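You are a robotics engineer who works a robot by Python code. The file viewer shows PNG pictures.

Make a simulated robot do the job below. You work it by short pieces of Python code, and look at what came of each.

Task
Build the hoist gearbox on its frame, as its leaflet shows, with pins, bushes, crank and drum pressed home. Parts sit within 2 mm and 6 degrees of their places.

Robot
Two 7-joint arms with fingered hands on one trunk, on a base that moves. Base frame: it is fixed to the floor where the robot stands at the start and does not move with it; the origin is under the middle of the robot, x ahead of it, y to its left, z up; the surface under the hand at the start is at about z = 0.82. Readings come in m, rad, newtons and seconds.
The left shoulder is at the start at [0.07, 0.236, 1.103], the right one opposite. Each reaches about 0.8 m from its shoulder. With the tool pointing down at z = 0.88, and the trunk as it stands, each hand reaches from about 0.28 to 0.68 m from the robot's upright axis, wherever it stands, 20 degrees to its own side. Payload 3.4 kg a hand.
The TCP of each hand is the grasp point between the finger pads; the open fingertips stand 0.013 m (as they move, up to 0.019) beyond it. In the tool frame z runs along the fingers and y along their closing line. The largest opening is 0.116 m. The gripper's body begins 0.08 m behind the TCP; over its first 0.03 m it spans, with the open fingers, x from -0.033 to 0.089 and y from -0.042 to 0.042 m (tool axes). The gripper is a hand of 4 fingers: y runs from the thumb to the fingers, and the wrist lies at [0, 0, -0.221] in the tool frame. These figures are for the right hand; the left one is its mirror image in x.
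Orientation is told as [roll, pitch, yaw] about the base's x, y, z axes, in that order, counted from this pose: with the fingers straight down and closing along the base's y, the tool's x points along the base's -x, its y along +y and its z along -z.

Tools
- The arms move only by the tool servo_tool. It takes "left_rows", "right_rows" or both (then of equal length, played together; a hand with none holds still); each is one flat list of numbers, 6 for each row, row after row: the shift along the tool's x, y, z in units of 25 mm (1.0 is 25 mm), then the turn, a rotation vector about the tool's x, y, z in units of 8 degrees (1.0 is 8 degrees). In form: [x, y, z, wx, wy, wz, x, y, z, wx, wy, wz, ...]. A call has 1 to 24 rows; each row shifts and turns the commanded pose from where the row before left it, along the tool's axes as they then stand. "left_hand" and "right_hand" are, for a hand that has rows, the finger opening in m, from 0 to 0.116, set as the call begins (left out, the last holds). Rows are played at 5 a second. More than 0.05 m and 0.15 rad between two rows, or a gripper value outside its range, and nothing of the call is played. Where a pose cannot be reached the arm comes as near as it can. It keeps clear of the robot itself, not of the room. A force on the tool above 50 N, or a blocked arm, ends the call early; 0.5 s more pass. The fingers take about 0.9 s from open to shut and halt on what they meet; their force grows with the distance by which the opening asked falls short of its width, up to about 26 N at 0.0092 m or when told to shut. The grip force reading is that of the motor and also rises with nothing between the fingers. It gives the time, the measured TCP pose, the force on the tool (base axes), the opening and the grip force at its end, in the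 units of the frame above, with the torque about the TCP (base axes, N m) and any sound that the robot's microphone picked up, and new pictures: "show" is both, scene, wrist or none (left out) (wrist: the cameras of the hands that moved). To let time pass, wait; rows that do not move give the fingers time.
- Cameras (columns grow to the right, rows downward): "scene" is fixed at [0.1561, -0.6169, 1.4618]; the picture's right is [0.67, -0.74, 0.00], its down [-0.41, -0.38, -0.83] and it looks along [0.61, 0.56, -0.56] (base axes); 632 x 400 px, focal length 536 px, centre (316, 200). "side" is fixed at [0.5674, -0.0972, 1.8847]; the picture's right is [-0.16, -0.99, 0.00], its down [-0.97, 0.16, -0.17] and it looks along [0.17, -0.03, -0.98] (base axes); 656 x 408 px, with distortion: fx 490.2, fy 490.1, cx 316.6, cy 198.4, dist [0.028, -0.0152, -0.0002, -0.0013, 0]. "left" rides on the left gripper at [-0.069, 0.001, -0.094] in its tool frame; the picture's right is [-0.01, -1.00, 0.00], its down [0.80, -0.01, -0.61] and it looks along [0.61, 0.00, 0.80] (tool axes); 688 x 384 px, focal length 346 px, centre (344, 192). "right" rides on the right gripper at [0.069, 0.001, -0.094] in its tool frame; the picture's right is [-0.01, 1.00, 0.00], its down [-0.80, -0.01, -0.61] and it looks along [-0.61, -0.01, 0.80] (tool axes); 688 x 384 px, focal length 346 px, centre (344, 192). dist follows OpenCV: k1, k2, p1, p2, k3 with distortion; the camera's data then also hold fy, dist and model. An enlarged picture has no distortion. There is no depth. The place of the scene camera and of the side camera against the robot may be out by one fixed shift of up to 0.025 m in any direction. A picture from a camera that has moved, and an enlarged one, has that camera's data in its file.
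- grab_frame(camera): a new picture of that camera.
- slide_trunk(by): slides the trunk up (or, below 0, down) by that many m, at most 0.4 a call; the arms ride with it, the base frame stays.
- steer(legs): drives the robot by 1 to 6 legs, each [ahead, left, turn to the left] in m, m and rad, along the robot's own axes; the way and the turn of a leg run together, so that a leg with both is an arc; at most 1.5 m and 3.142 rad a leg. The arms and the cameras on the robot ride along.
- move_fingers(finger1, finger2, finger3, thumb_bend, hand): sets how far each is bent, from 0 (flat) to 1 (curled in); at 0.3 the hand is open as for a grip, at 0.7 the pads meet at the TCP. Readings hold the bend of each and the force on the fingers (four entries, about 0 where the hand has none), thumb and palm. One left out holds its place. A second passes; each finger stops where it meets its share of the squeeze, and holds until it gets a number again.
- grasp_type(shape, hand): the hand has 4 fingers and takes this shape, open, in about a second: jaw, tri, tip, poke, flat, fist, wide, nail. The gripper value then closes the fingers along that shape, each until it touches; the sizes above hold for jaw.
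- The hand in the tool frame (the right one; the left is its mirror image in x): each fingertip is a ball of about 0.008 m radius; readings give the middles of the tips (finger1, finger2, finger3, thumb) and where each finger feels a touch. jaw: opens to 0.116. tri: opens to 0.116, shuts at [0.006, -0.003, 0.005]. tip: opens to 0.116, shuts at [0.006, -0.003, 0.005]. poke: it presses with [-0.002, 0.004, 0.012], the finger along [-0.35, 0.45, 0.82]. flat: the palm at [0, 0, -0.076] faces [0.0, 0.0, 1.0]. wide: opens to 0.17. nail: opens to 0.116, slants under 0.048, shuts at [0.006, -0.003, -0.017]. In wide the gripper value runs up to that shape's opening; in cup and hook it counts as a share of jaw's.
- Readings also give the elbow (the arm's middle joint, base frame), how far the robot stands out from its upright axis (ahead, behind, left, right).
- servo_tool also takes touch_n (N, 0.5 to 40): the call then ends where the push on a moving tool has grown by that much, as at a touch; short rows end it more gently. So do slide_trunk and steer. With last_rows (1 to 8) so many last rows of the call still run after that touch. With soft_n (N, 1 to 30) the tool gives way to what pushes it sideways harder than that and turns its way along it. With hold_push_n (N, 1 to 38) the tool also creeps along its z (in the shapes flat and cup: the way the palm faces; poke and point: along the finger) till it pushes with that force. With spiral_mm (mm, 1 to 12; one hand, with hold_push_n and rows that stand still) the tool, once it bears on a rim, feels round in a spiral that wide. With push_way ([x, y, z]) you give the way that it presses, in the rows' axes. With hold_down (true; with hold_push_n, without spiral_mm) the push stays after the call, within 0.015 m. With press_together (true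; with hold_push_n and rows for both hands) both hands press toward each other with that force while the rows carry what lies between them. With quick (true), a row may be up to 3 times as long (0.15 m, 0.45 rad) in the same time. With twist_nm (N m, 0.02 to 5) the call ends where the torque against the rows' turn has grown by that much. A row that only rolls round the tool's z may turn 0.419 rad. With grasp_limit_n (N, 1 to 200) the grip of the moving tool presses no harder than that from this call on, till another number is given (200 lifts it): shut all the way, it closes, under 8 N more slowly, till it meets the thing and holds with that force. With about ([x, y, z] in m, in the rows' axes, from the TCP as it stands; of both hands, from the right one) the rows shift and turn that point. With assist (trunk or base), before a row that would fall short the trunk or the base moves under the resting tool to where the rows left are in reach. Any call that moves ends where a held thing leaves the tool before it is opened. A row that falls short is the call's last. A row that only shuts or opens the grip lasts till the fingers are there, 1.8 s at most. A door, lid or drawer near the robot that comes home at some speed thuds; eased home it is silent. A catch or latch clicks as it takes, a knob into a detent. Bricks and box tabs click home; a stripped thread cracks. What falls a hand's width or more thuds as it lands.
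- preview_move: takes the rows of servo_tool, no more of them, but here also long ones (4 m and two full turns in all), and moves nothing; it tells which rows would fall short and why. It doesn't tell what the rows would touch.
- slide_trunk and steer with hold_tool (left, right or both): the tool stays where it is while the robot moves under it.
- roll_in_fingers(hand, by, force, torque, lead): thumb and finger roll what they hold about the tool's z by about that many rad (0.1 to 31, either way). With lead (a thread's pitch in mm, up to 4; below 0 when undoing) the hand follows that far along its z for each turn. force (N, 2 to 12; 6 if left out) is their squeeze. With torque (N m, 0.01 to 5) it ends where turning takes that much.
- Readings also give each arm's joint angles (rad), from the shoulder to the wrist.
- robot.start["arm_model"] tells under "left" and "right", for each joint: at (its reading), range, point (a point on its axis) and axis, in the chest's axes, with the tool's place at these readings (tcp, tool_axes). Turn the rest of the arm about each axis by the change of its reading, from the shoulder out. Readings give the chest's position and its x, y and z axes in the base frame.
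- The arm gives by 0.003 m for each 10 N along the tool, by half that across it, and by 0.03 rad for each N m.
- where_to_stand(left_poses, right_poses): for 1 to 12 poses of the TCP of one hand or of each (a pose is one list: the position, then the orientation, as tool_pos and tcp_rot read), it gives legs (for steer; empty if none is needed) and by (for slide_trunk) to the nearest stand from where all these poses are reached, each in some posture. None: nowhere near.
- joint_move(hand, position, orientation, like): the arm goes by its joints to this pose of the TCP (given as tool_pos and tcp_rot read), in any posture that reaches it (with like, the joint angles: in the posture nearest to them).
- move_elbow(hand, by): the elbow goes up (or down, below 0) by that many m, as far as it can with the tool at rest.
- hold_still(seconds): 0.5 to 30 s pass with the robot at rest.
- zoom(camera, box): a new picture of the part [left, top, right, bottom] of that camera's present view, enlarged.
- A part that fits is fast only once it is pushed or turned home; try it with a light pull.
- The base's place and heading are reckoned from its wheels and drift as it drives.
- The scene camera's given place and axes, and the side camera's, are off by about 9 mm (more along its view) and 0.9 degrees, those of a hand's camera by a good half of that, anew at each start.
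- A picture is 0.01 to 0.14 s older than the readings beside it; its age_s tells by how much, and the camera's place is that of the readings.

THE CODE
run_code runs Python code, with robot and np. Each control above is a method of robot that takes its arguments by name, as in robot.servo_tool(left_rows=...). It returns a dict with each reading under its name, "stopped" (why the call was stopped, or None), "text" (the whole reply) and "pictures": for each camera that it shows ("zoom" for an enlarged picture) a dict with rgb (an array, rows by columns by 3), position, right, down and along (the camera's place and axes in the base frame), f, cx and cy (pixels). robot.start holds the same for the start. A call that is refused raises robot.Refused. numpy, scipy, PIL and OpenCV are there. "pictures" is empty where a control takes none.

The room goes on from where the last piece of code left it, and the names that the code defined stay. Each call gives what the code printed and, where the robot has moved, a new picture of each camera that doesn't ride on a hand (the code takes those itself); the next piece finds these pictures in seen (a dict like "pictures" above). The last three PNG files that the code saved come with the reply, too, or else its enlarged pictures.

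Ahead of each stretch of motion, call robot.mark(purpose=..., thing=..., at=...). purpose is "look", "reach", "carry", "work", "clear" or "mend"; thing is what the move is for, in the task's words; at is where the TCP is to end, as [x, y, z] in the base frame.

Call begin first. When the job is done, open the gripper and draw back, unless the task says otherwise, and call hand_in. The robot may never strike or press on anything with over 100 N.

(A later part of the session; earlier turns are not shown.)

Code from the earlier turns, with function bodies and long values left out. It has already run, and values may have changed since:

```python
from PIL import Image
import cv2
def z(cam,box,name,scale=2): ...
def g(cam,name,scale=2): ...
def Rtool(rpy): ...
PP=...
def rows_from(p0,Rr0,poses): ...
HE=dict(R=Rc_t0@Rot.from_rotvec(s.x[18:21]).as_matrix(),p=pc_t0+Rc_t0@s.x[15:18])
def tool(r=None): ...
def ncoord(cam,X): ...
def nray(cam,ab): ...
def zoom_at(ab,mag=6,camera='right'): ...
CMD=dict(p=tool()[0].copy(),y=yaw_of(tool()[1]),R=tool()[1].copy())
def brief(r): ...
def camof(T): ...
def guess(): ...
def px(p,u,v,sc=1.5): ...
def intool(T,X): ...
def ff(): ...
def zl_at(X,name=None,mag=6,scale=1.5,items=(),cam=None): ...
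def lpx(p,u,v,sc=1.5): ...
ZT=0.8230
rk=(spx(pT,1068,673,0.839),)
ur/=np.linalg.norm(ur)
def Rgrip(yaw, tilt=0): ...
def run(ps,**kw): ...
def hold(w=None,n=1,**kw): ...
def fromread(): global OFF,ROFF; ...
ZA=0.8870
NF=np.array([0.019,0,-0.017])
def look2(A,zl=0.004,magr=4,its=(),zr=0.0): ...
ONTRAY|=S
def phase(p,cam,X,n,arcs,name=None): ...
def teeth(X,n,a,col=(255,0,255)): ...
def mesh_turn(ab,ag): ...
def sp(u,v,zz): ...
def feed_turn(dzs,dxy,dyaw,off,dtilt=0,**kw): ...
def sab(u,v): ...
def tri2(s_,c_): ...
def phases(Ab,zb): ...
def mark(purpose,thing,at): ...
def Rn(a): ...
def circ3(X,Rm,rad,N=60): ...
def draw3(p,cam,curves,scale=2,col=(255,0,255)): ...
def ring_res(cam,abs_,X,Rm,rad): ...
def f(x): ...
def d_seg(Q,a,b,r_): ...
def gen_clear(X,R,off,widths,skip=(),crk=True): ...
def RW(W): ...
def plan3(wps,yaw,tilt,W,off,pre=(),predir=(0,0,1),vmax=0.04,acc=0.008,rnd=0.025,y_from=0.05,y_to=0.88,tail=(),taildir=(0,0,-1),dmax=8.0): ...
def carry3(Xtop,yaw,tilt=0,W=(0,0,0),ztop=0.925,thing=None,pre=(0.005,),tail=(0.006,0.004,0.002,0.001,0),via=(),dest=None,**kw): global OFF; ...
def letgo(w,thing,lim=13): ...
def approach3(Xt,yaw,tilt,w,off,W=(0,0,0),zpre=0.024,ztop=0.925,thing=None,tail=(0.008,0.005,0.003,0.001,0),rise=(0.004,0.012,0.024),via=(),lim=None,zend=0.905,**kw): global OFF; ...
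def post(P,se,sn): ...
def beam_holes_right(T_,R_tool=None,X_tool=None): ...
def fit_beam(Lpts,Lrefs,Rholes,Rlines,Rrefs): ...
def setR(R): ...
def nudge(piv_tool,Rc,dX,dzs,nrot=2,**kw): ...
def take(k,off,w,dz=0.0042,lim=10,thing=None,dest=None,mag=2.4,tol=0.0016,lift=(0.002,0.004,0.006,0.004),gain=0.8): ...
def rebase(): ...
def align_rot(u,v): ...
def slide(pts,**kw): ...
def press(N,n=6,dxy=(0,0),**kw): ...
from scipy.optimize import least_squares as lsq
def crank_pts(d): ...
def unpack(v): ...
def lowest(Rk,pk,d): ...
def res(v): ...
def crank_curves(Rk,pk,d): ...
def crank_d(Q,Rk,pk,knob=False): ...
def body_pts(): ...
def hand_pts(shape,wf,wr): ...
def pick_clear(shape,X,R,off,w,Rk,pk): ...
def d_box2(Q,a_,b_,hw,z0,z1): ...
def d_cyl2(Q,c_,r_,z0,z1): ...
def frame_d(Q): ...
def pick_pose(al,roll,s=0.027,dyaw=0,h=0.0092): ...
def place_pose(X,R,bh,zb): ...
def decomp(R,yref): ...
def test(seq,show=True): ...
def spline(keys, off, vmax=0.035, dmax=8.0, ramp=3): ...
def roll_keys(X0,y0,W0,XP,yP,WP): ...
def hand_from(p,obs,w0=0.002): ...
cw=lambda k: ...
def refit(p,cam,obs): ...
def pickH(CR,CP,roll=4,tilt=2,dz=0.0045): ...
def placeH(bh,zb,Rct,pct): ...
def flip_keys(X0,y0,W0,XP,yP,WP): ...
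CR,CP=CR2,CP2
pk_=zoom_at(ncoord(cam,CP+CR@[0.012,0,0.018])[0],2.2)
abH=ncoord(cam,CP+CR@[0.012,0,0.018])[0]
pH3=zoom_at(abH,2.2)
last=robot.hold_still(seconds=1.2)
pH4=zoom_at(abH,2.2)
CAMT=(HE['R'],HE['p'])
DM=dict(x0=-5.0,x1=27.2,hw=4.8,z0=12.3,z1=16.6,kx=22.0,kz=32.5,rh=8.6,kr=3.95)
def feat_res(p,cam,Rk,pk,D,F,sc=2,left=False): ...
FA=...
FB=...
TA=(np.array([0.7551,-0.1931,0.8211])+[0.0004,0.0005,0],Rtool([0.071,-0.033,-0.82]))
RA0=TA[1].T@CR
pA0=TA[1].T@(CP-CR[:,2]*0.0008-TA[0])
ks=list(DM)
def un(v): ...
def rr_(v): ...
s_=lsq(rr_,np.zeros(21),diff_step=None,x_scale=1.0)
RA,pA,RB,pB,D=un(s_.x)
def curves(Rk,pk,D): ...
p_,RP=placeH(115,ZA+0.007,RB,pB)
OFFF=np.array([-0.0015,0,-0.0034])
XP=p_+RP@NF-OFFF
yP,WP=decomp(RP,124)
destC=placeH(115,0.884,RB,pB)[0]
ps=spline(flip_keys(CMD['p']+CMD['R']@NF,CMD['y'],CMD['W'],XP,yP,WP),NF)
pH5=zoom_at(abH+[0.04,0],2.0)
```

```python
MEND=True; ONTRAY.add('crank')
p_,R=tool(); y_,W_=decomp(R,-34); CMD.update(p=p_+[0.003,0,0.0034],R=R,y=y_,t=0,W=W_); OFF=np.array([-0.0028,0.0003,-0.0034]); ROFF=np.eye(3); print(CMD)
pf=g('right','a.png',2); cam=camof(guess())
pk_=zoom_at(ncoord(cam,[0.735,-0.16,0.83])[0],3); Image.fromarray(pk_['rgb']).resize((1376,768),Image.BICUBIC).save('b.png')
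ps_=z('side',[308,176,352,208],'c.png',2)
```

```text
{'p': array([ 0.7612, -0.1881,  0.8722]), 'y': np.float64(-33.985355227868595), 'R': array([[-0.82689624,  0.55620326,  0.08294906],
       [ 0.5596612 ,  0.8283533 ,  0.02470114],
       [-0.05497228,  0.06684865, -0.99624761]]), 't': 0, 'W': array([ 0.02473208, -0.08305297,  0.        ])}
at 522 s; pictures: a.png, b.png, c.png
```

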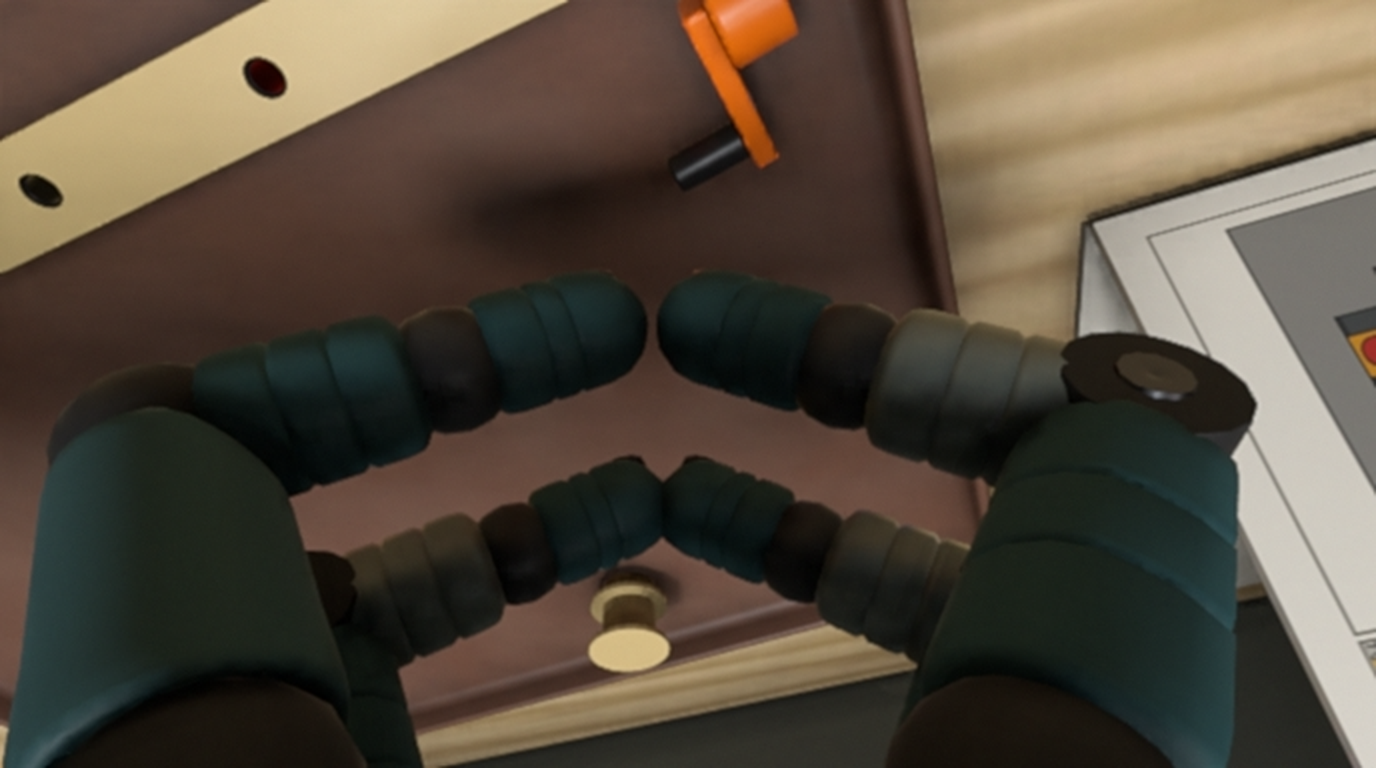

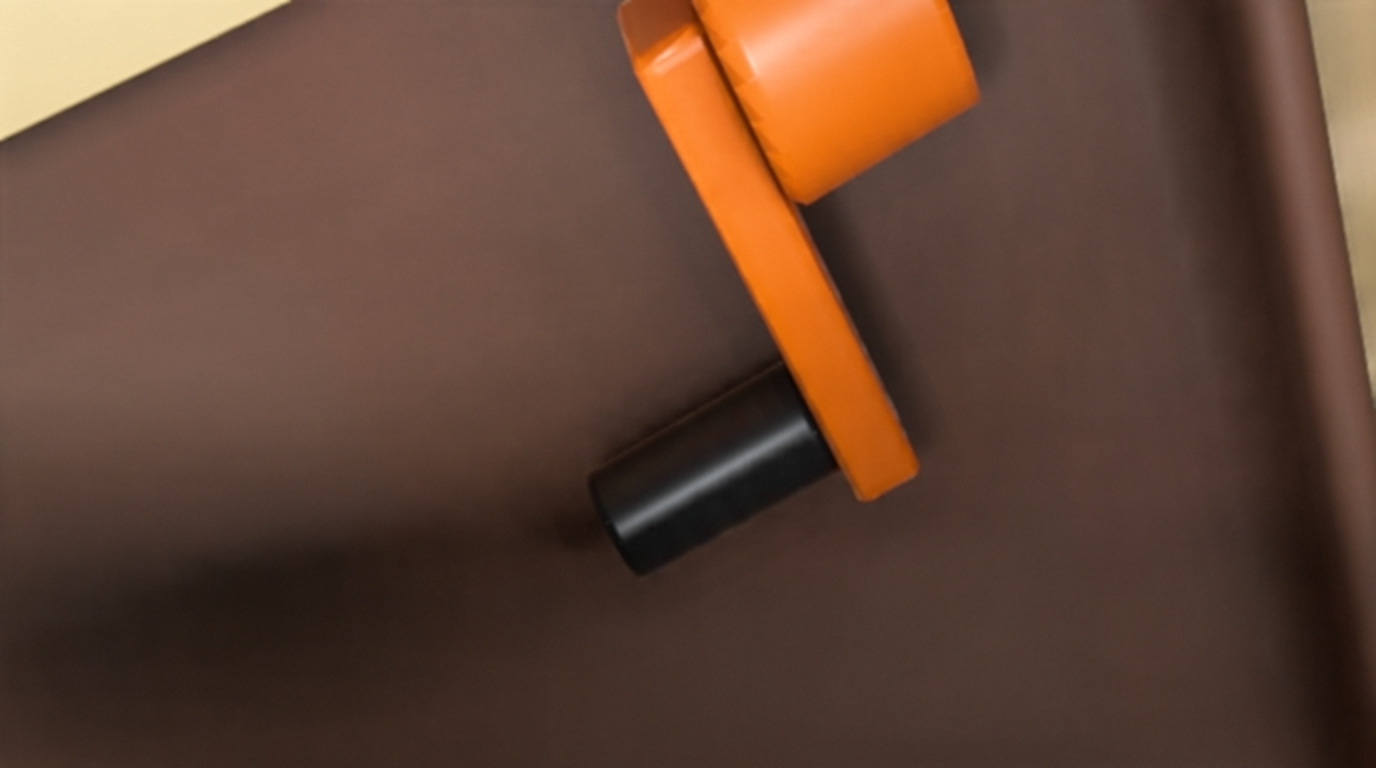

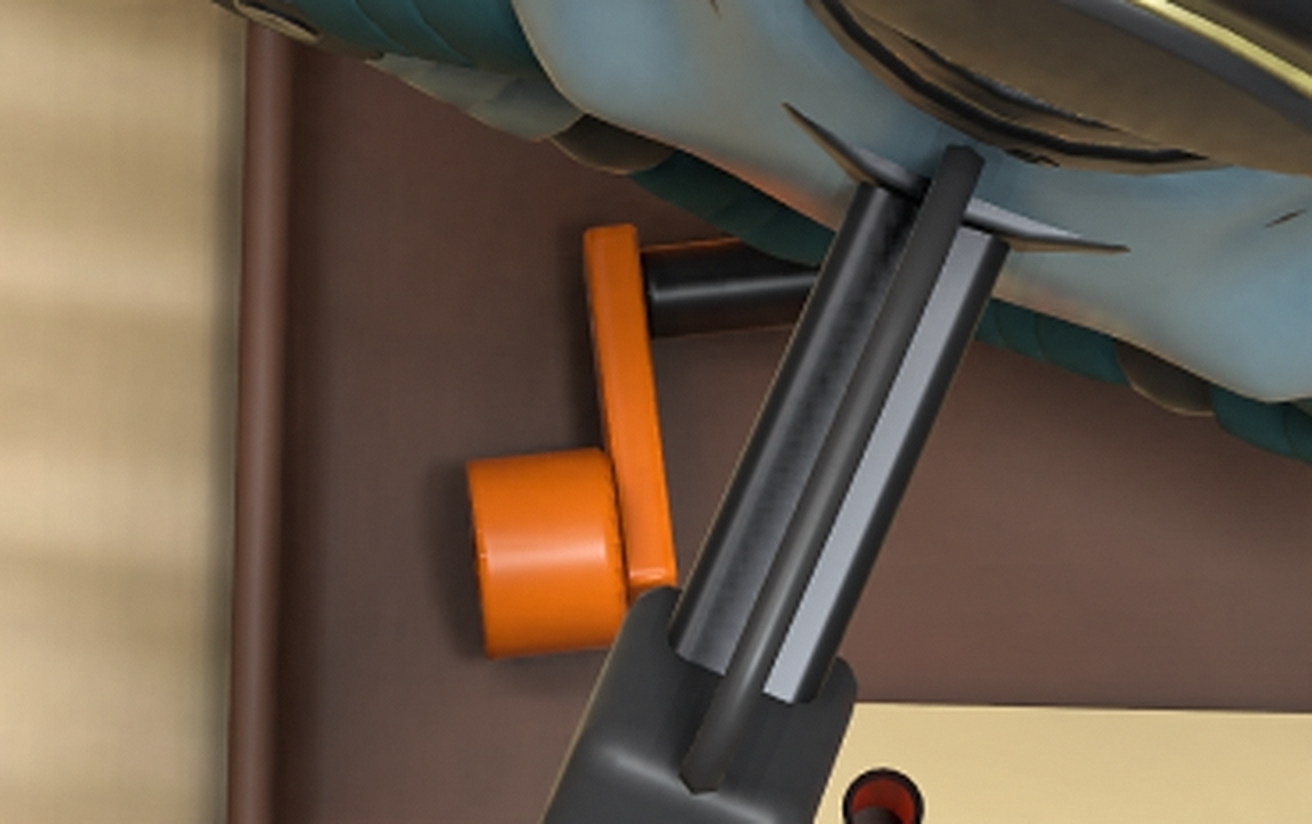

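```python
DM={k:float(v) for k,v in D.items()}; DM['kz']=32.2
def lying(x,y,bh,dz=0):
    th=np.radians(8.3); Rk=RW([0,0,bh])@np.array([[np.cos(th),np.sin(th),0],[0,0,-1],[-np.sin(th),np.cos(th),0]]); return Rk,np.array([x,y,ZT+0.0086+dz])
def fit_lying(p,cam,F,v0,wz=0.0005):
    s=lsq(lambda v:np.r_[feat_res(p,cam,*lying(v[0]*1e-3,v[1]*1e-3,v[2]*0.01,v[3]*1e-3),DM,F),v[3]*1e-3/wz],v0); print(s.x.round(2),s.fun.round(1)); v=s.x; return lying(v[0]*1e-3,v[1]*1e-3,v[2]*0.01,v[3]*1e-3),v
F=[('ru1',(635,72)),('rl1',(617,8)),('fu1',(864,504)),('fu0',(921,473)),('hub',(808,204)),('hub',(976,103)),('hubbot',(962,38)),('knob',(597,470)),('knob',(780,363)),('knob',(646,575)),('knob',(836,470)),('knobtip',(606,532))]
(CR,CP),vL=fit_lying(pk_,cam,F,np.array([728,-138,-5,0.]))
Image.fromarray(draw3(pk_,cam,curves(CR,CP,DM),2,(0,255,255))).save('b.png')
def crank_d(Q,Rk,pk):
    q=(Q-pk)@Rk; rho=np.hypot(q[:,0],q[:,1]); m=np.maximum
    return {'hub':np.hypot(m(rho-0.0086,0),m(m(-q[:,2],q[:,2]-0.0123),0)),
        'arm':np.sqrt(m(m(-0.005-q[:,0],q[:,0]-0.027),0)**2+m(np.abs(q[:,1])-0.0047,0)**2+m(m(0.0123-q[:,2],q[:,2]-0.0166),0)**2)}
def pickN(CR,CP,s=0.027,roll=0,tilt=0):
    K_=CP+CR@[0.0221,0,s]; yw=np.degrees(np.arctan2(CR[1,2],CR[0,2])); R=RW(CR[:,2]*np.radians(roll))@Rgrip(yw,tilt)
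    return K_-R[:,2]*(ZT+0.009+abs(R[2,1])*0.011-K_[2]),R
for roll in (0,-2,-4):
  for w in (0.012,0.005):
    XN,RN=pickN(CR,CP,roll=roll,tilt=1.5); print(roll,w,XN.round(4),pick_clear('nail',XN,RN,NF,w,CR,CP))
XN,RN=pickN(CR,CP,tilt=1.5); Rct=RN.T@CR; pct=RN.T@(CP-(XN-RN@NF))
for bh in (125,135,140,145,150):
    p_,R=placeH(bh,0.8835,Rct,pct); out={}
    for wf,wr in ((0.005,-0.003),(0.016,0.016)):
        Q,rr=hand_pts('nail',wf,wr); Q=p_+Q@R.T
        for k,v in frame_d(Q).items(): out[k]=min(out.get(k,1),(v-rr).min())
    print(bh,{k:round(float(v)*1e3,1) for k,v in out.items() if v<0.02},decomp(R,50)[0],np.degrees(decomp(R,50)[1]).round(1),(p_-R[:,2]*0.221).round(3))
```

```text
[ 728.86 -139.87   -9.8    -0.21] [ 0.6 -3.7 -0.5 -2.5  0.8 -0.5  1.7 -1.1 -0.6 -1.2  4.7 -4.2 -2.9 -4.2 -3.7  1.9 -0.4]
0 0.012 [ 0.748  -0.1688  0.832 ] {'floor': -0.0, 'rack': -0.7, 'rim': 18.0, 'hub': 6.1, 'arm': 1.9}
0 0.005 [ 0.748  -0.1688  0.832 ] {'floor': -0.0, 'rack': -0.6, 'rim': 18.9, 'hub': 6.1, 'arm': 1.9}
-2 0.012 [ 0.7481 -0.1688  0.8324] {'floor': -0.0, 'rack': 1.0, 'rim': 20.6, 'hub': 6.0, 'arm': 1.9}
-2 0.005 [ 0.7481 -0.1688  0.8324] {'floor': 0.1, 'rack': 1.1, 'rim': 21.4, 'hub': 6.0, 'arm': 1.9}
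-4 0.012 [ 0.7483 -0.1688  0.8328] {'floor': -0.0, 'rack': 2.7, 'rim': 23.2, 'hub': 6.0, 'arm': 1.9}
-4 0.005 [ 0.7483 -0.1688  0.8328] {'floor': 0.2, 'rack': 2.9, 'rim': 24.0, 'hub': 6.1, 'arm': 1.9}
125 {'beam': 15.9, 'pin': 15.5, 'bush': 4.9, 'table': 13.0} 43.30000000000002 [ 62.8 -66.6   0. ] [0.555 0.044 0.924]
135 {'beam': 15.9, 'pin': 17.8, 'bush': 5.2, 'table': 13.0} 53.300000000000004 [ 73.4 -54.7   0. ] [0.58  0.018 0.924]
140 {'beam': 16.1, 'base': 18.6, 'pin': 18.5, 'bush': 5.2, 'gears': 19.7, 'table': 13.0} 58.3 [ 77.8 -48.1   0. ] [0.593 0.006 0.924]
145 {'beam': 15.1, 'base': 14.1, 'pin': 19.3, 'bush': 5.5, 'gears': 17.2, 'table': 13.0} 63.30000000000002 [ 81.7 -41.1   0. ] [ 0.608 -0.004  0.924]
150 {'beam': 14.0, 'base': 9.4, 'bush': 2.7, 'gears': 13.6, 'table': 13.0} 68.3 [ 85.  -33.8   0. ] [ 0.624 -0.013  0.924]
at 522 s; pictures: b.png
```

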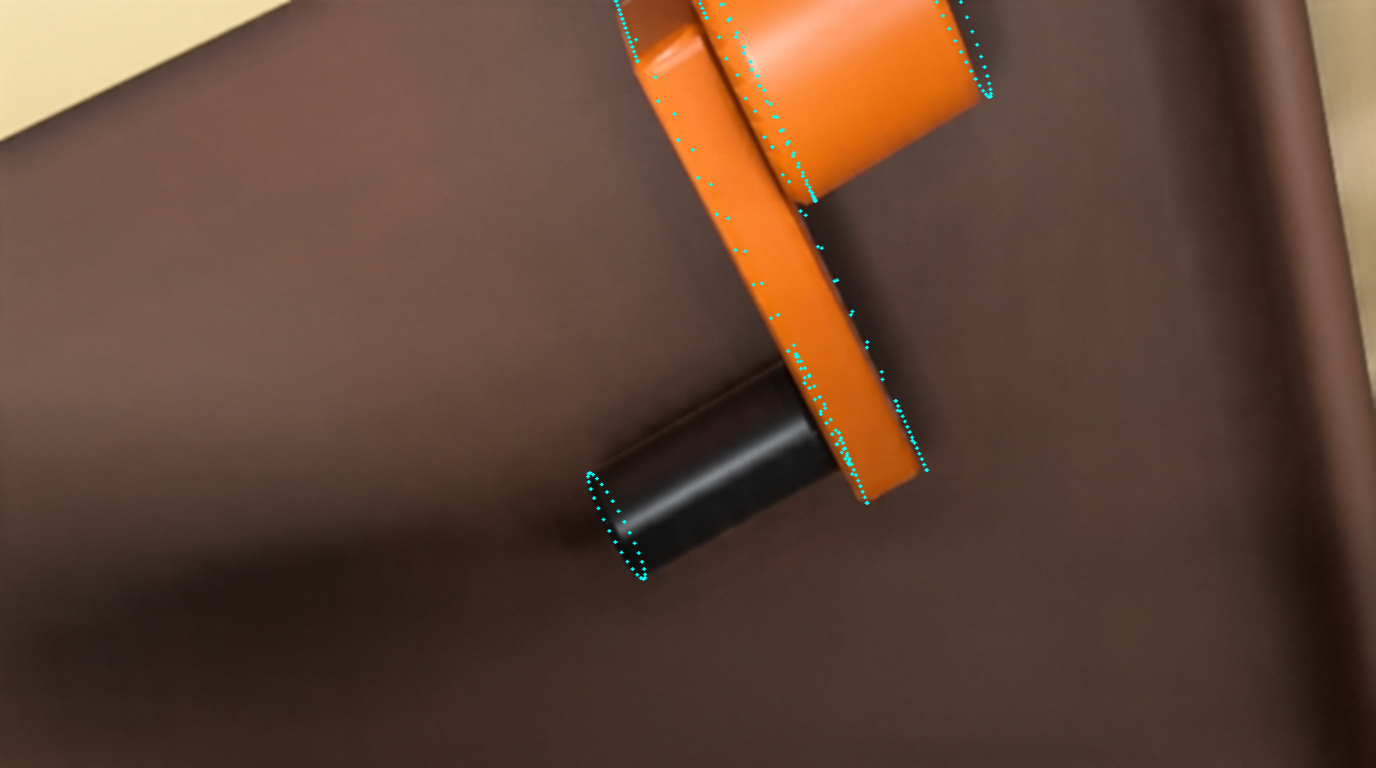

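```python
XN,RN=pickN(CR,CP,roll=-1.5,tilt=1.0); yN,WN=decomp(RN,-95)
p_,RP=placeH(140,ZA+0.006,Rct,pct); XP=p_+RP@NF; yP,WP=decomp(RP,58)
ps=spline(flip_keys(XN+[0,0,0.015],yN,WN,XP,yP,WP),NF); print(len(ps))
seq=[(XN+[0,0,0.03]-RN@NF,RN),(XN-RN@NF,RN)]+[(p_,R) for p_,R,_,_ in ps[1::2]]+[ps[-1][:2]]
t=robot.preview_move(right_rows=rows_from(CMD['p'],CMD['R'],seq))['text'].split('\n')[0]; print(t)
if t.startswith('every'):
    mark('reach','crank',XN-RN@NF)
    X0=CMD['p']+CMD['R']@NF; Xa=XN-OFF
    ps=spline([(X0,CMD['y'],CMD['W']),(Xa+[0,0,0.035],yN+12,WN),(Xa+[0,0,0.016],yN,WN)],NF); ps.append(ps[-1]); print(len(ps))
    run(ps,hand=0.013,grasp_limit_n=13); CMD['W']=WN.copy(); fromread()
    cam=camof(guess()); pk_=zoom_at(ncoord(cam,CP+CR@[0.012,0,0.016])[0],2.4)
    Image.fromarray(draw3(pk_,cam,curves(CR,CP,DM),2,(0,255,255))).save('b.png'); g('right','a.png',2)
```

```text
29
every row is in reach
12
clock: 525.1 ; tool_pos: [0.7441, -0.1892, 0.8315] ; tcp_rot: [-0.032, -0.021, -1.672] ; force: [0.4, -0.2, -0.4] ; moment: [-0.03, 0.01, 0.0] ; width: 0.0134 ; grasp_force: 0.1 ; finger forces: [0.0, 0.0, 0.0, 0.1, 0.0, 0.0] ; fingertips: [[0.0193, 0.0148, -0.0182], [-0.0191, 0.0141, -0.0169], [-0.0194, -0.014, -0.0166], [0.0184, -0.0152, -0.0184]] ; joint angles: [0.876, 1.737, -1.108, 2.005, 1.59, -1.353, 1.096] ; right joints allow a turn about the tool's z of: [1.92, -4.014]
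meas-cmd [-4.5 -0.9 -3.5] [-3.  6. -4.]
at 525 s; pictures: scene, side, b.png, a.png
```

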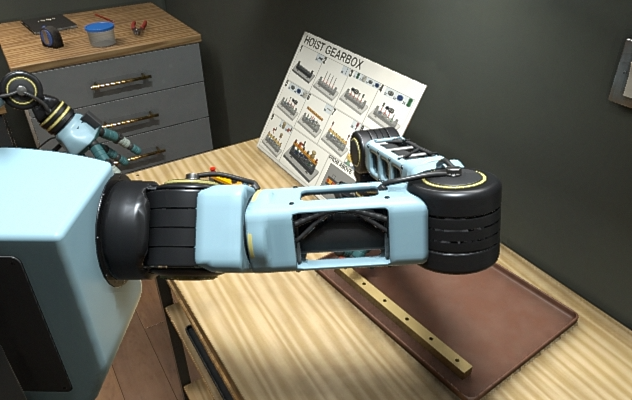

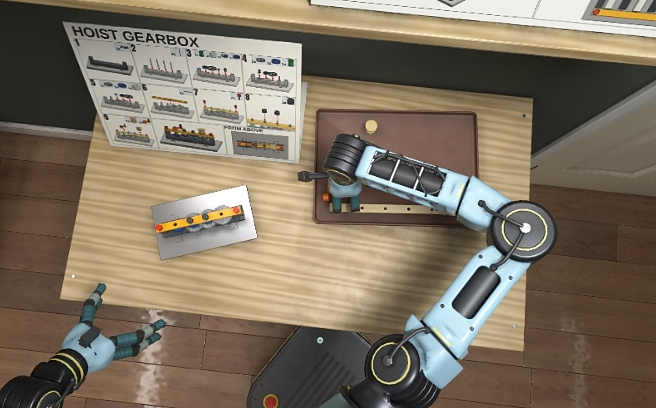

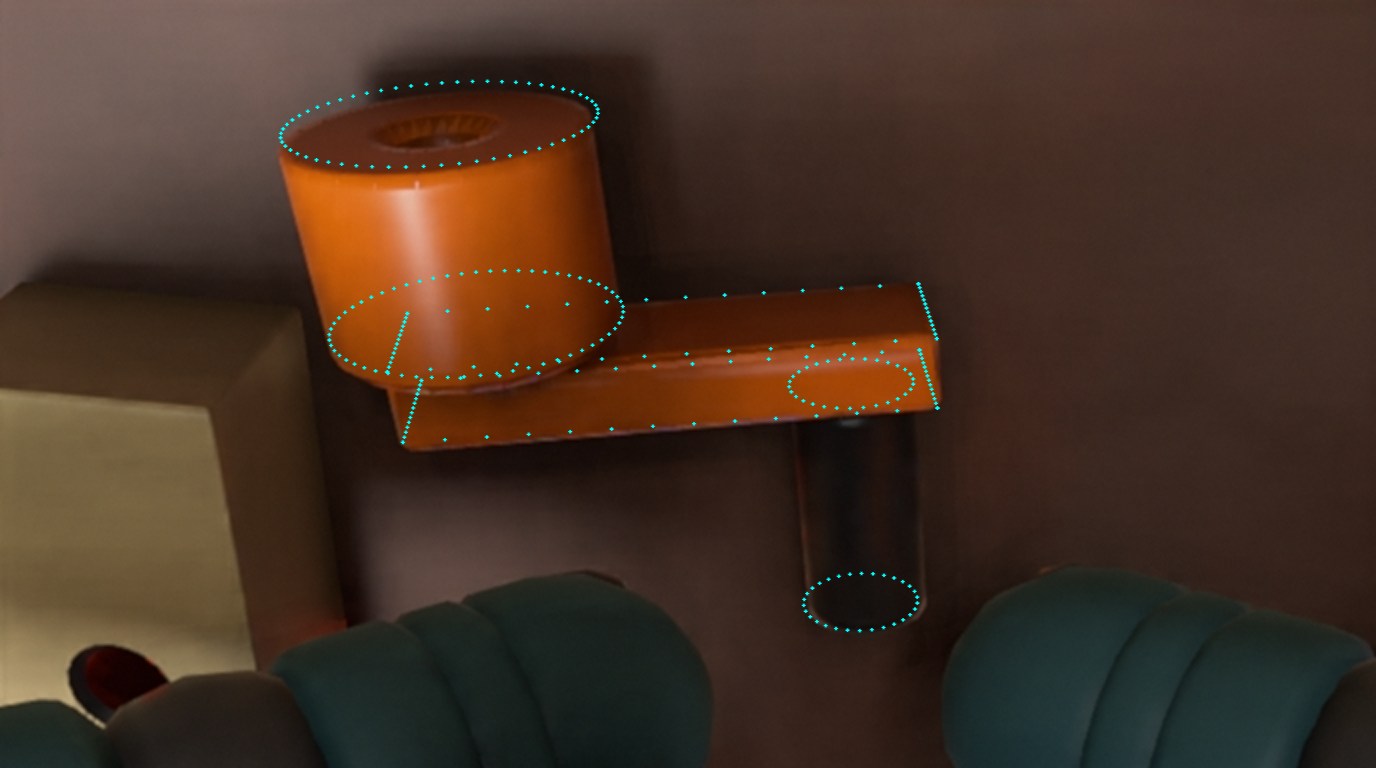

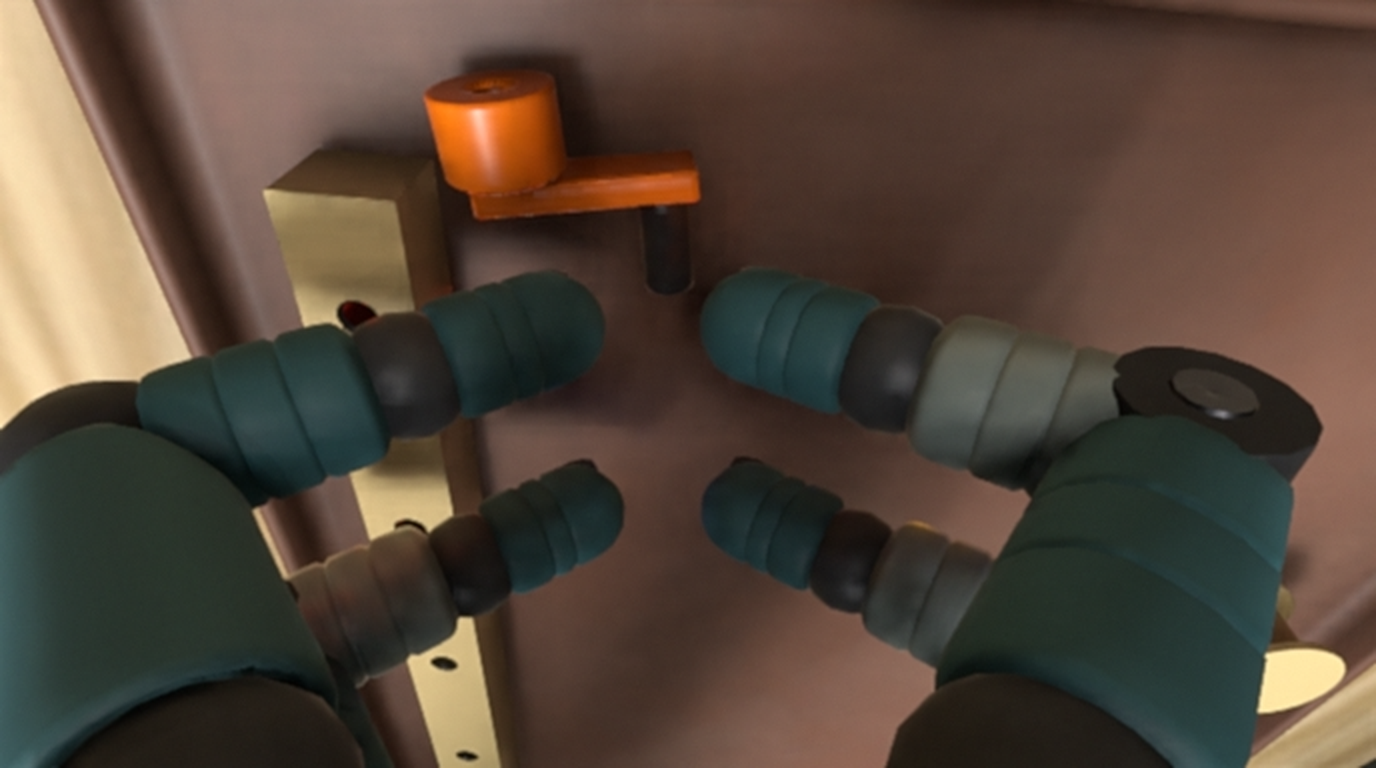

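```python
p0=robot.grab_frame(camera='right')['pictures']['right']
Image.fromarray(cv2.resize(p0['rgb'],None,fx=2,fy=2,interpolation=cv2.INTER_CUBIC)).save('a.png')
T=tool(); cam=camof(T)
im=draw3(pk_,cam,curves(CR,CP,DM),2); Image.fromarray(im).save('b.png')
print(T, intool(T,CP+CR@[0.0221,0,0.0322]), intool(T,CP+CR@[0.0221,0,0.0166]))
```

```text
(array([ 0.7441, -0.1892,  0.8315]), array([[ 0.10100873,  0.99430606, -0.03395124],
       [ 0.99466391, -0.10164768, -0.01764788],
       [-0.02099846, -0.03198748, -0.99926766]])) [0.01547195 0.00191628 0.0029138 ] [0.03106843 0.00185575 0.00258799]
at 525 s; pictures: a.png, b.png
```

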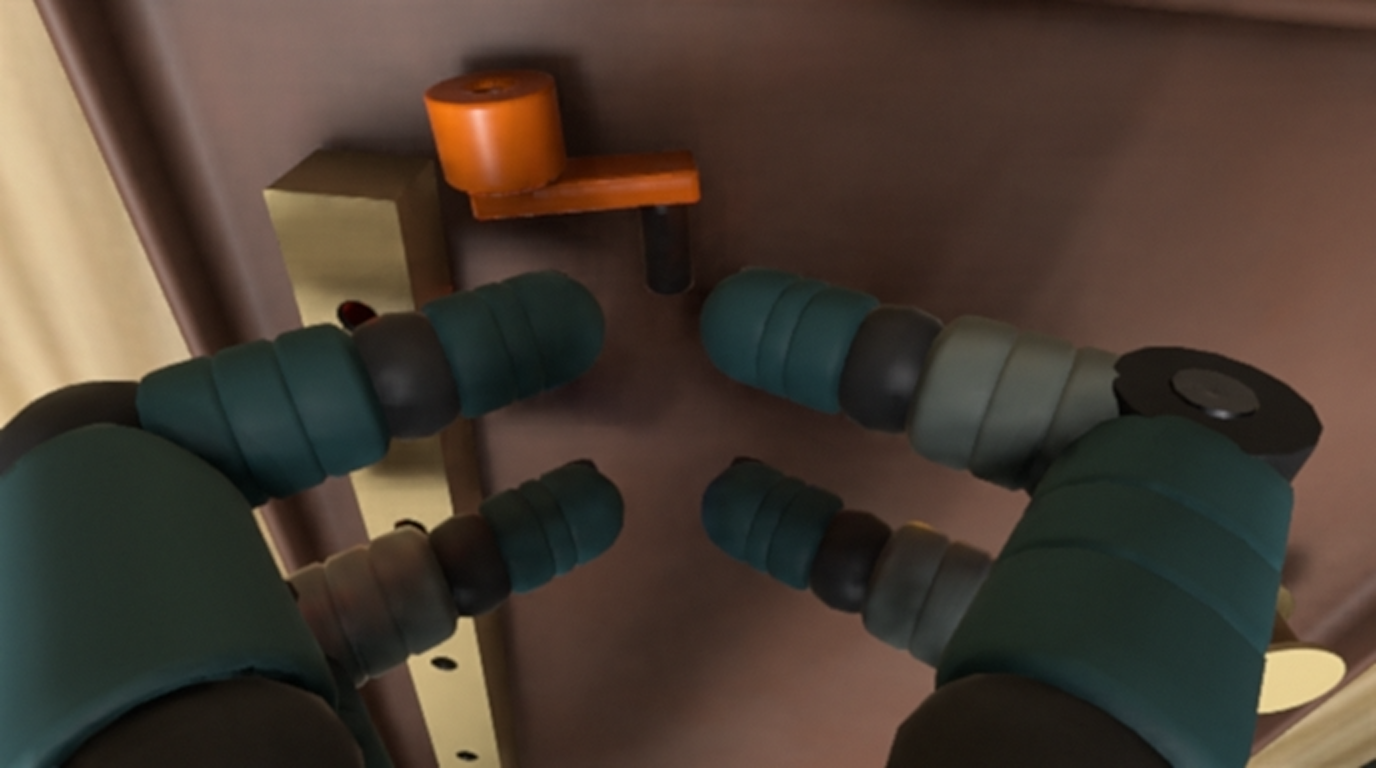

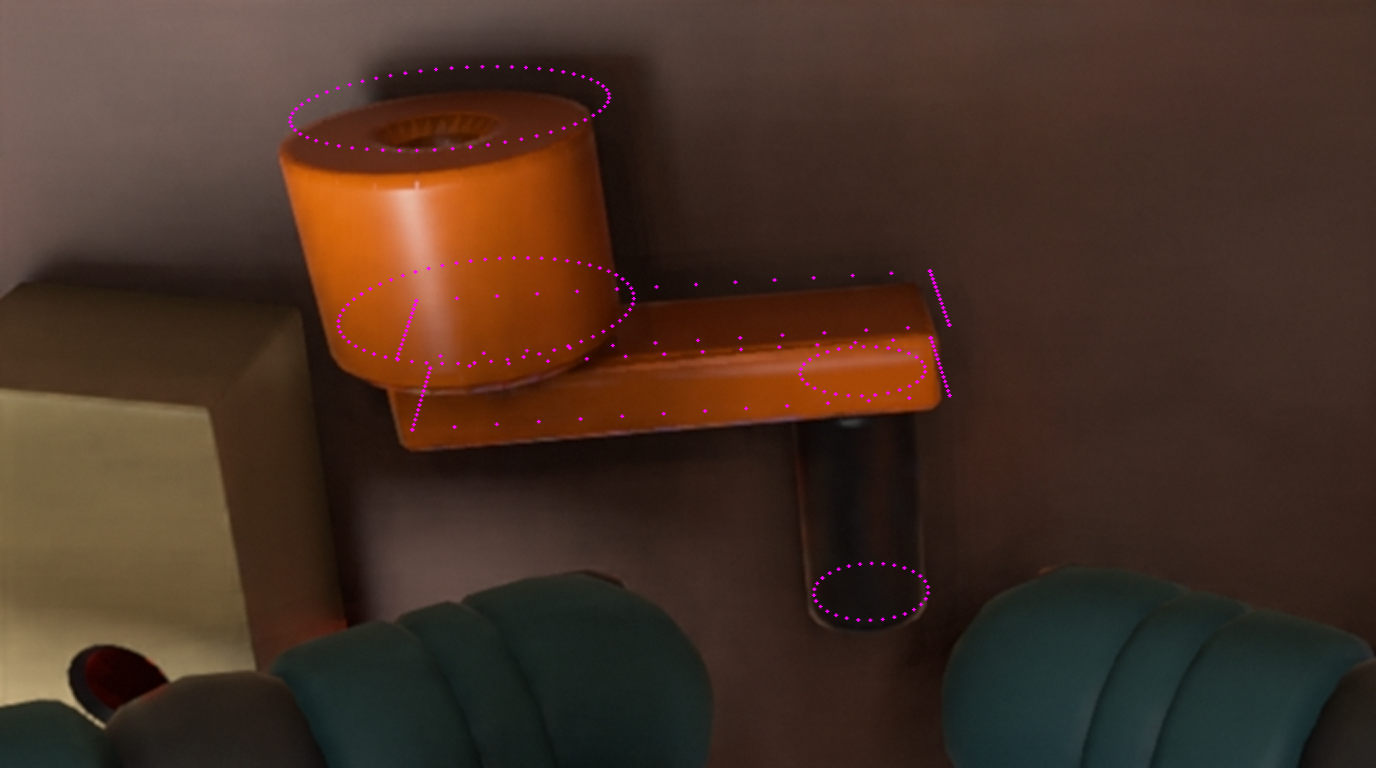

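```python
T=tool(); cam=camof(T)
F2=[('hub',(305,262)),('hub',(606,222)),('hubbot',(440,171)),('hubbot',(480,92)),('fu0',(934,334)),('fu1',(943,407)),('ru1',(404,451)),('fl0',(919,283)),('knob',(796,440)),('knob',(806,590)),('knob',(918,430)),('knob',(926,590)),('knobtip',(868,631))]
(CR2,CP2),v2=fit_lying(pk_,cam,F2,vL,wz=0.002)
im=draw3(pk_,cam,curves(CR2,CP2,DM),2); Image.fromarray(im).save('b.png')
print(CP2, intool(T,CP2+CR2@[0.0221,0,0.0322]), intool(T,CP2+CR2@[0.0221,0,0.0166]))
print(T[1].T@CR2)
print(rk,ur)
```

```text
[ 727.66 -141.01   -7.1     0.04] [ 0.  -1.3  1.2  1.2  0.6  0.3 -1.4 -0.7  0.3  0.5 -0.5 -0.7 -3.4  0.5 -1.3 -0.6  0.3  0. ]
[ 0.72765704 -0.14101101  0.8316434 ] [0.01481662 0.00168976 0.00268366] [0.03040608 0.00120868 0.00237146]
[[ 0.03289135 -0.0164224  -0.999324  ]
 [ 0.99316612  0.11256119  0.0308389 ]
 [ 0.11197865 -0.99350908  0.02001246]]
(array([ 0.64675901, -0.43523276,  0.839     ]),) [0.19939893 0.9799184  0.        ]
at 525 s; pictures: b.png
```

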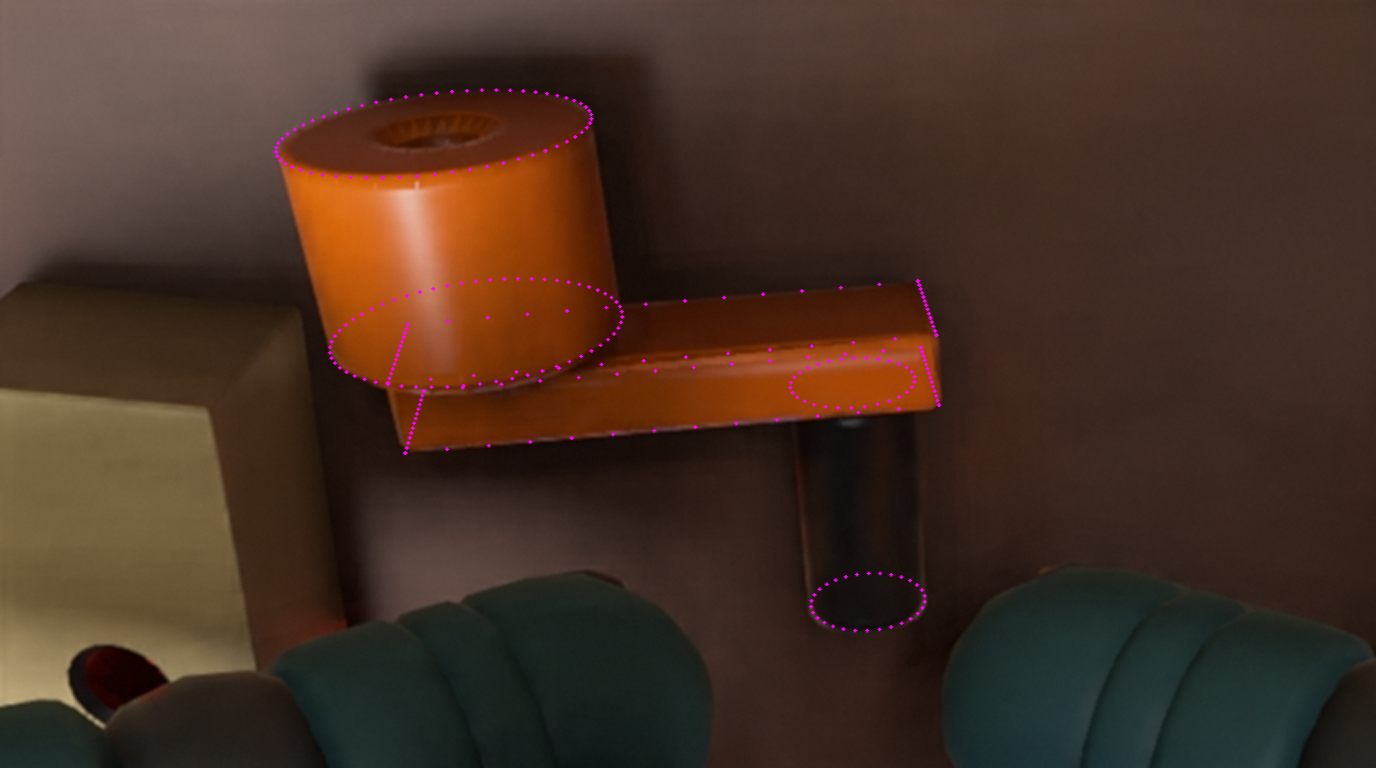

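```python
CR,CP,vL=CR2,CP2,v2
def on_z(cam,ab,zz):
    o,d=nray(cam,ab); return o+d*(zz-o[2])/d[2]
for uv in [(209,407),(255,665)]:
    X=on_z(cam,px(pk_,*uv,2),0.839); n_=np.array([ur[1],-ur[0],0]); print(X.round(4),intool(T,X).round(4),'off axis',(X-rk[0])@n_)
X=on_z(cam,px(p0,425,440,2),0.839); print(X.round(4),intool(T,X).round(4),(X-rk[0])@n_)
X=on_z(cam,px(p0,492,760,2),0.839); print(X.round(4),intool(T,X).round(4),(X-rk[0])@n_)
XN2,RN2=pickN(CR,CP,roll=-1.5,tilt=1)
Xnow=T[0]+T[1]@NF
print(XN2,Xnow,(XN2-Xnow)*1e3)
print(pick_clear('nail',XN2,T[1],NF,0.013,CR,CP))
print(pick_clear('nail',XN2,T[1],NF,0.008,CR,CP))
```

```text
[ 0.7127 -0.1525  0.839 ] [ 0.0331 -0.0352 -0.0071] off axis 0.008284001623008687
[ 0.7091 -0.1695  0.839 ] [ 0.0159 -0.037  -0.0067] off axis 0.00813253831492105
[ 0.7012 -0.1963  0.839 ] [-0.0116 -0.0422 -0.0059] 0.005673701908275225
[ 0.6761 -0.3213  0.839 ] [-0.1385 -0.0544 -0.0029] 0.006061892789456862
[ 0.74765947 -0.16943503  0.83228605] [ 0.74659634 -0.17000137  0.84808858] [  1.06313724   0.56634069 -15.80253115]
{'floor': -0.1, 'rack': 0.8, 'rim': 20.1, 'hub': 5.4, 'arm': 1.4}
{'floor': 0.0, 'rack': 0.8, 'rim': 20.6, 'hub': 5.5, 'arm': 1.5}
at 525 s; pictures: none, as the robot has not moved
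```

```python
mark('reach','crank',XN2-T[1]@NF)
dz=np.cumsum([0.004,0.004,0.003,0.002,0.0015,0.001,0.001,0.001])
slide([[0.0011*min(1,(i+1)/2),0.0005*min(1,(i+1)/2),d] for i,d in enumerate(dz)],touch_n=3)
print(last['stopped'])
T=tool(); cam=camof(T); print('X',T[0]+T[1]@NF)
pk_=zoom_at((-0.08,-0.2),2.4)
Image.fromarray(draw3(pk_,cam,curves(CR,CP,DM),2)).save('b.png')
```

```text
clock: 527.5 ; tool_pos: [0.7464, -0.1885, 0.8155] ; tcp_rot: [-0.032, -0.02, -1.67] ; force: [0.3, -0.4, 0.5] ; moment: [0.06, 0.01, 0.0] ; width: 0.0127 ; grasp_force: 0.1 ; finger forces: [0.5, 0.0, 0.0, 0.0, 1.1, 0.1] ; fingertips: [[0.0193, 0.0148, -0.0182], [-0.0191, 0.0141, -0.0169], [-0.0194, -0.014, -0.0166], [0.0171, -0.0138, -0.0176]] ; touch: [[0.0228, 0.0121, -0.0084], -, -, [0.0189, -0.0374, -0.0216]] ; joint angles: [0.852, 1.719, -1.129, 1.988, 1.569, -1.312, 1.096] ; right joints allow a turn about the tool's z of: [1.92, -4.014] ; stopped in row 8 (right hand): the force on the tool changed by as much as was asked; the commanded pose now lies on the row's line, as far along as the tool got
meas-cmd [-3.3 -0.7 -2. ] [-2.  6. -2.]
stopped in row 8 (right hand): the force on the tool changed by as much as was asked; the commanded pose now lies on the row's line, as far along as the tool got
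X [ 0.74885629 -0.16931293  0.83210792]
at 528 s; pictures: scene, side, b.png
```

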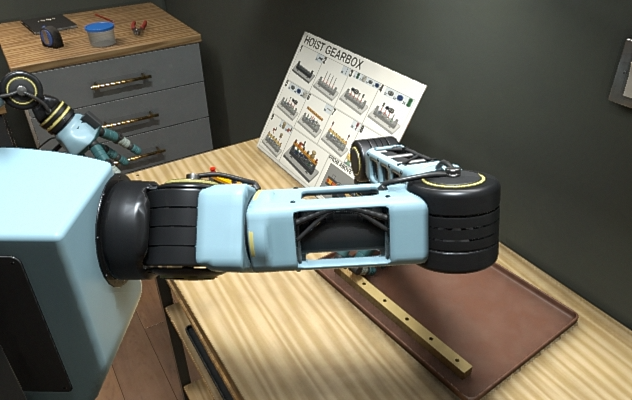

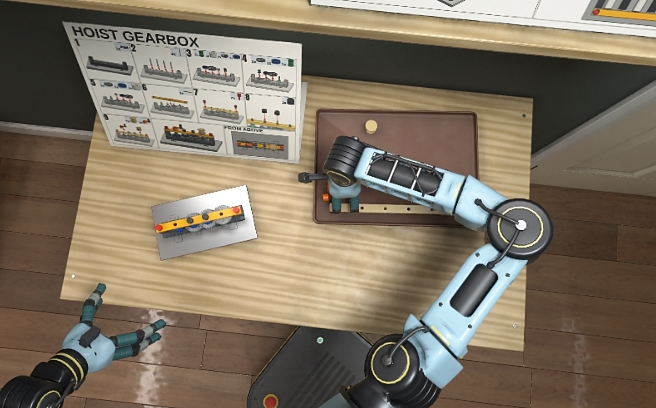

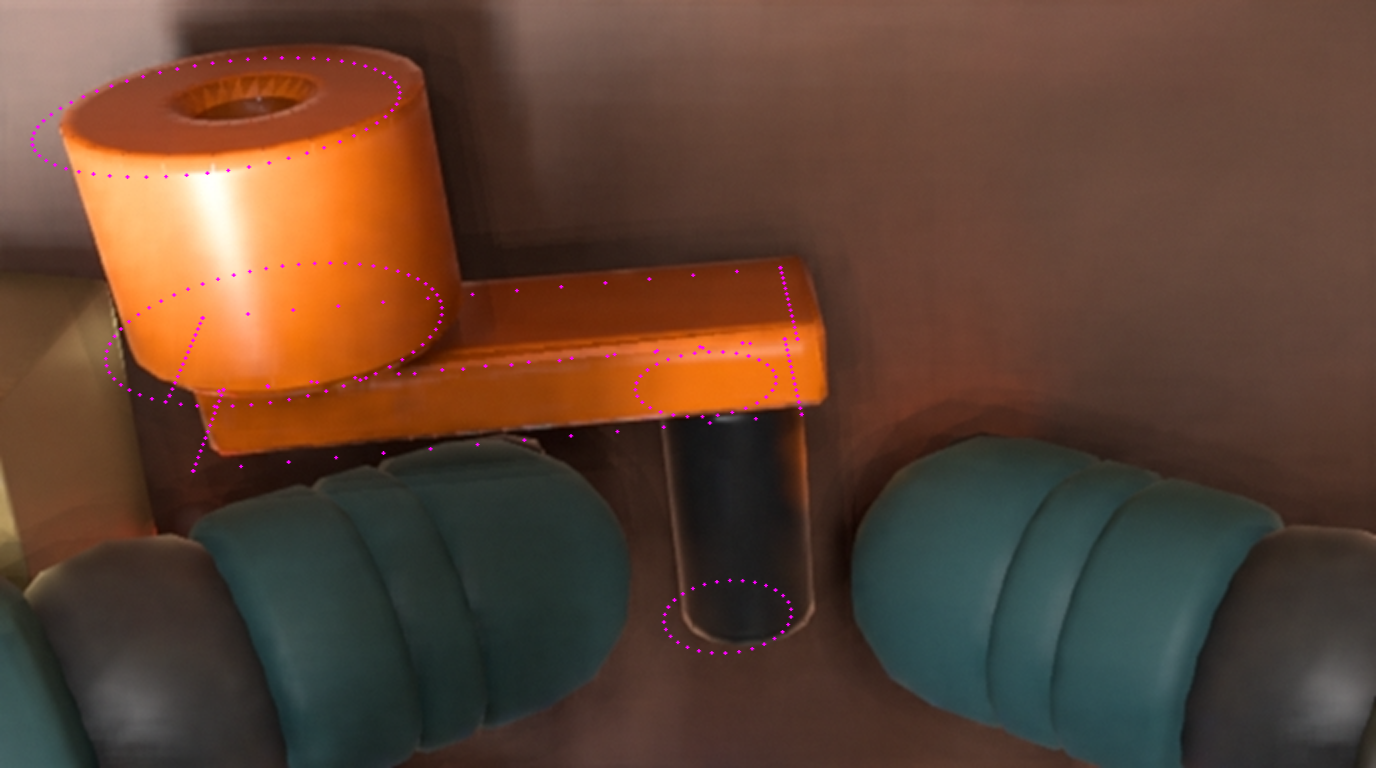

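```python
print(last['clock'],CMD['p'],tool()[0])
mark('reach','crank',tool()[0])
press(3,n=6,hand=0.0,grasp_limit_n=5)
T=tool(); cam=camof(T); print('X',T[0]+T[1]@NF)
pk_=zoom_at((-0.08,-0.2),2.4)
Image.fromarray(draw3(pk_,cam,curves(CR,CP,DM),2)).save('b.png')
```

```text
527.5 [ 0.74966958 -0.18777981  0.81752582] [ 0.7464 -0.1885  0.8155]
clock: 530.5 ; tool_pos: [0.7448, -0.1891, 0.815] ; tcp_rot: [-0.03, -0.016, -1.672] ; force: [1.1, -1.2, 1.9] ; mean force: [0.96, -0.45, 2.92] ; moment: [0.07, -0.02, 0.0] ; width: 0.001 ; grasp_force: 5.3 ; finger forces: [5.9, 0.0, 0.1, 0.0, 4.8, 0.0] ; fingertips: [[0.0194, 0.0097, -0.0184], [-0.0189, 0.006, -0.02], [-0.019, -0.0065, -0.0191], [0.0185, -0.0087, -0.018]] ; touch: [[0.02, 0.0049, -0.0137], -, -, [0.0189, -0.0043, -0.0157]] ; joint angles: [0.85, 1.721, -1.133, 1.99, 1.569, -1.304, 1.098] ; right joints allow a turn about the tool's z of: [1.92, -4.014]
meas-cmd [-4.9 -1.3 -2.5] [ 2.  4. -4.]
sank 0.50
X [ 0.74725412 -0.16998068  0.83168619]
at 531 s; pictures: scene, side, b.png
```

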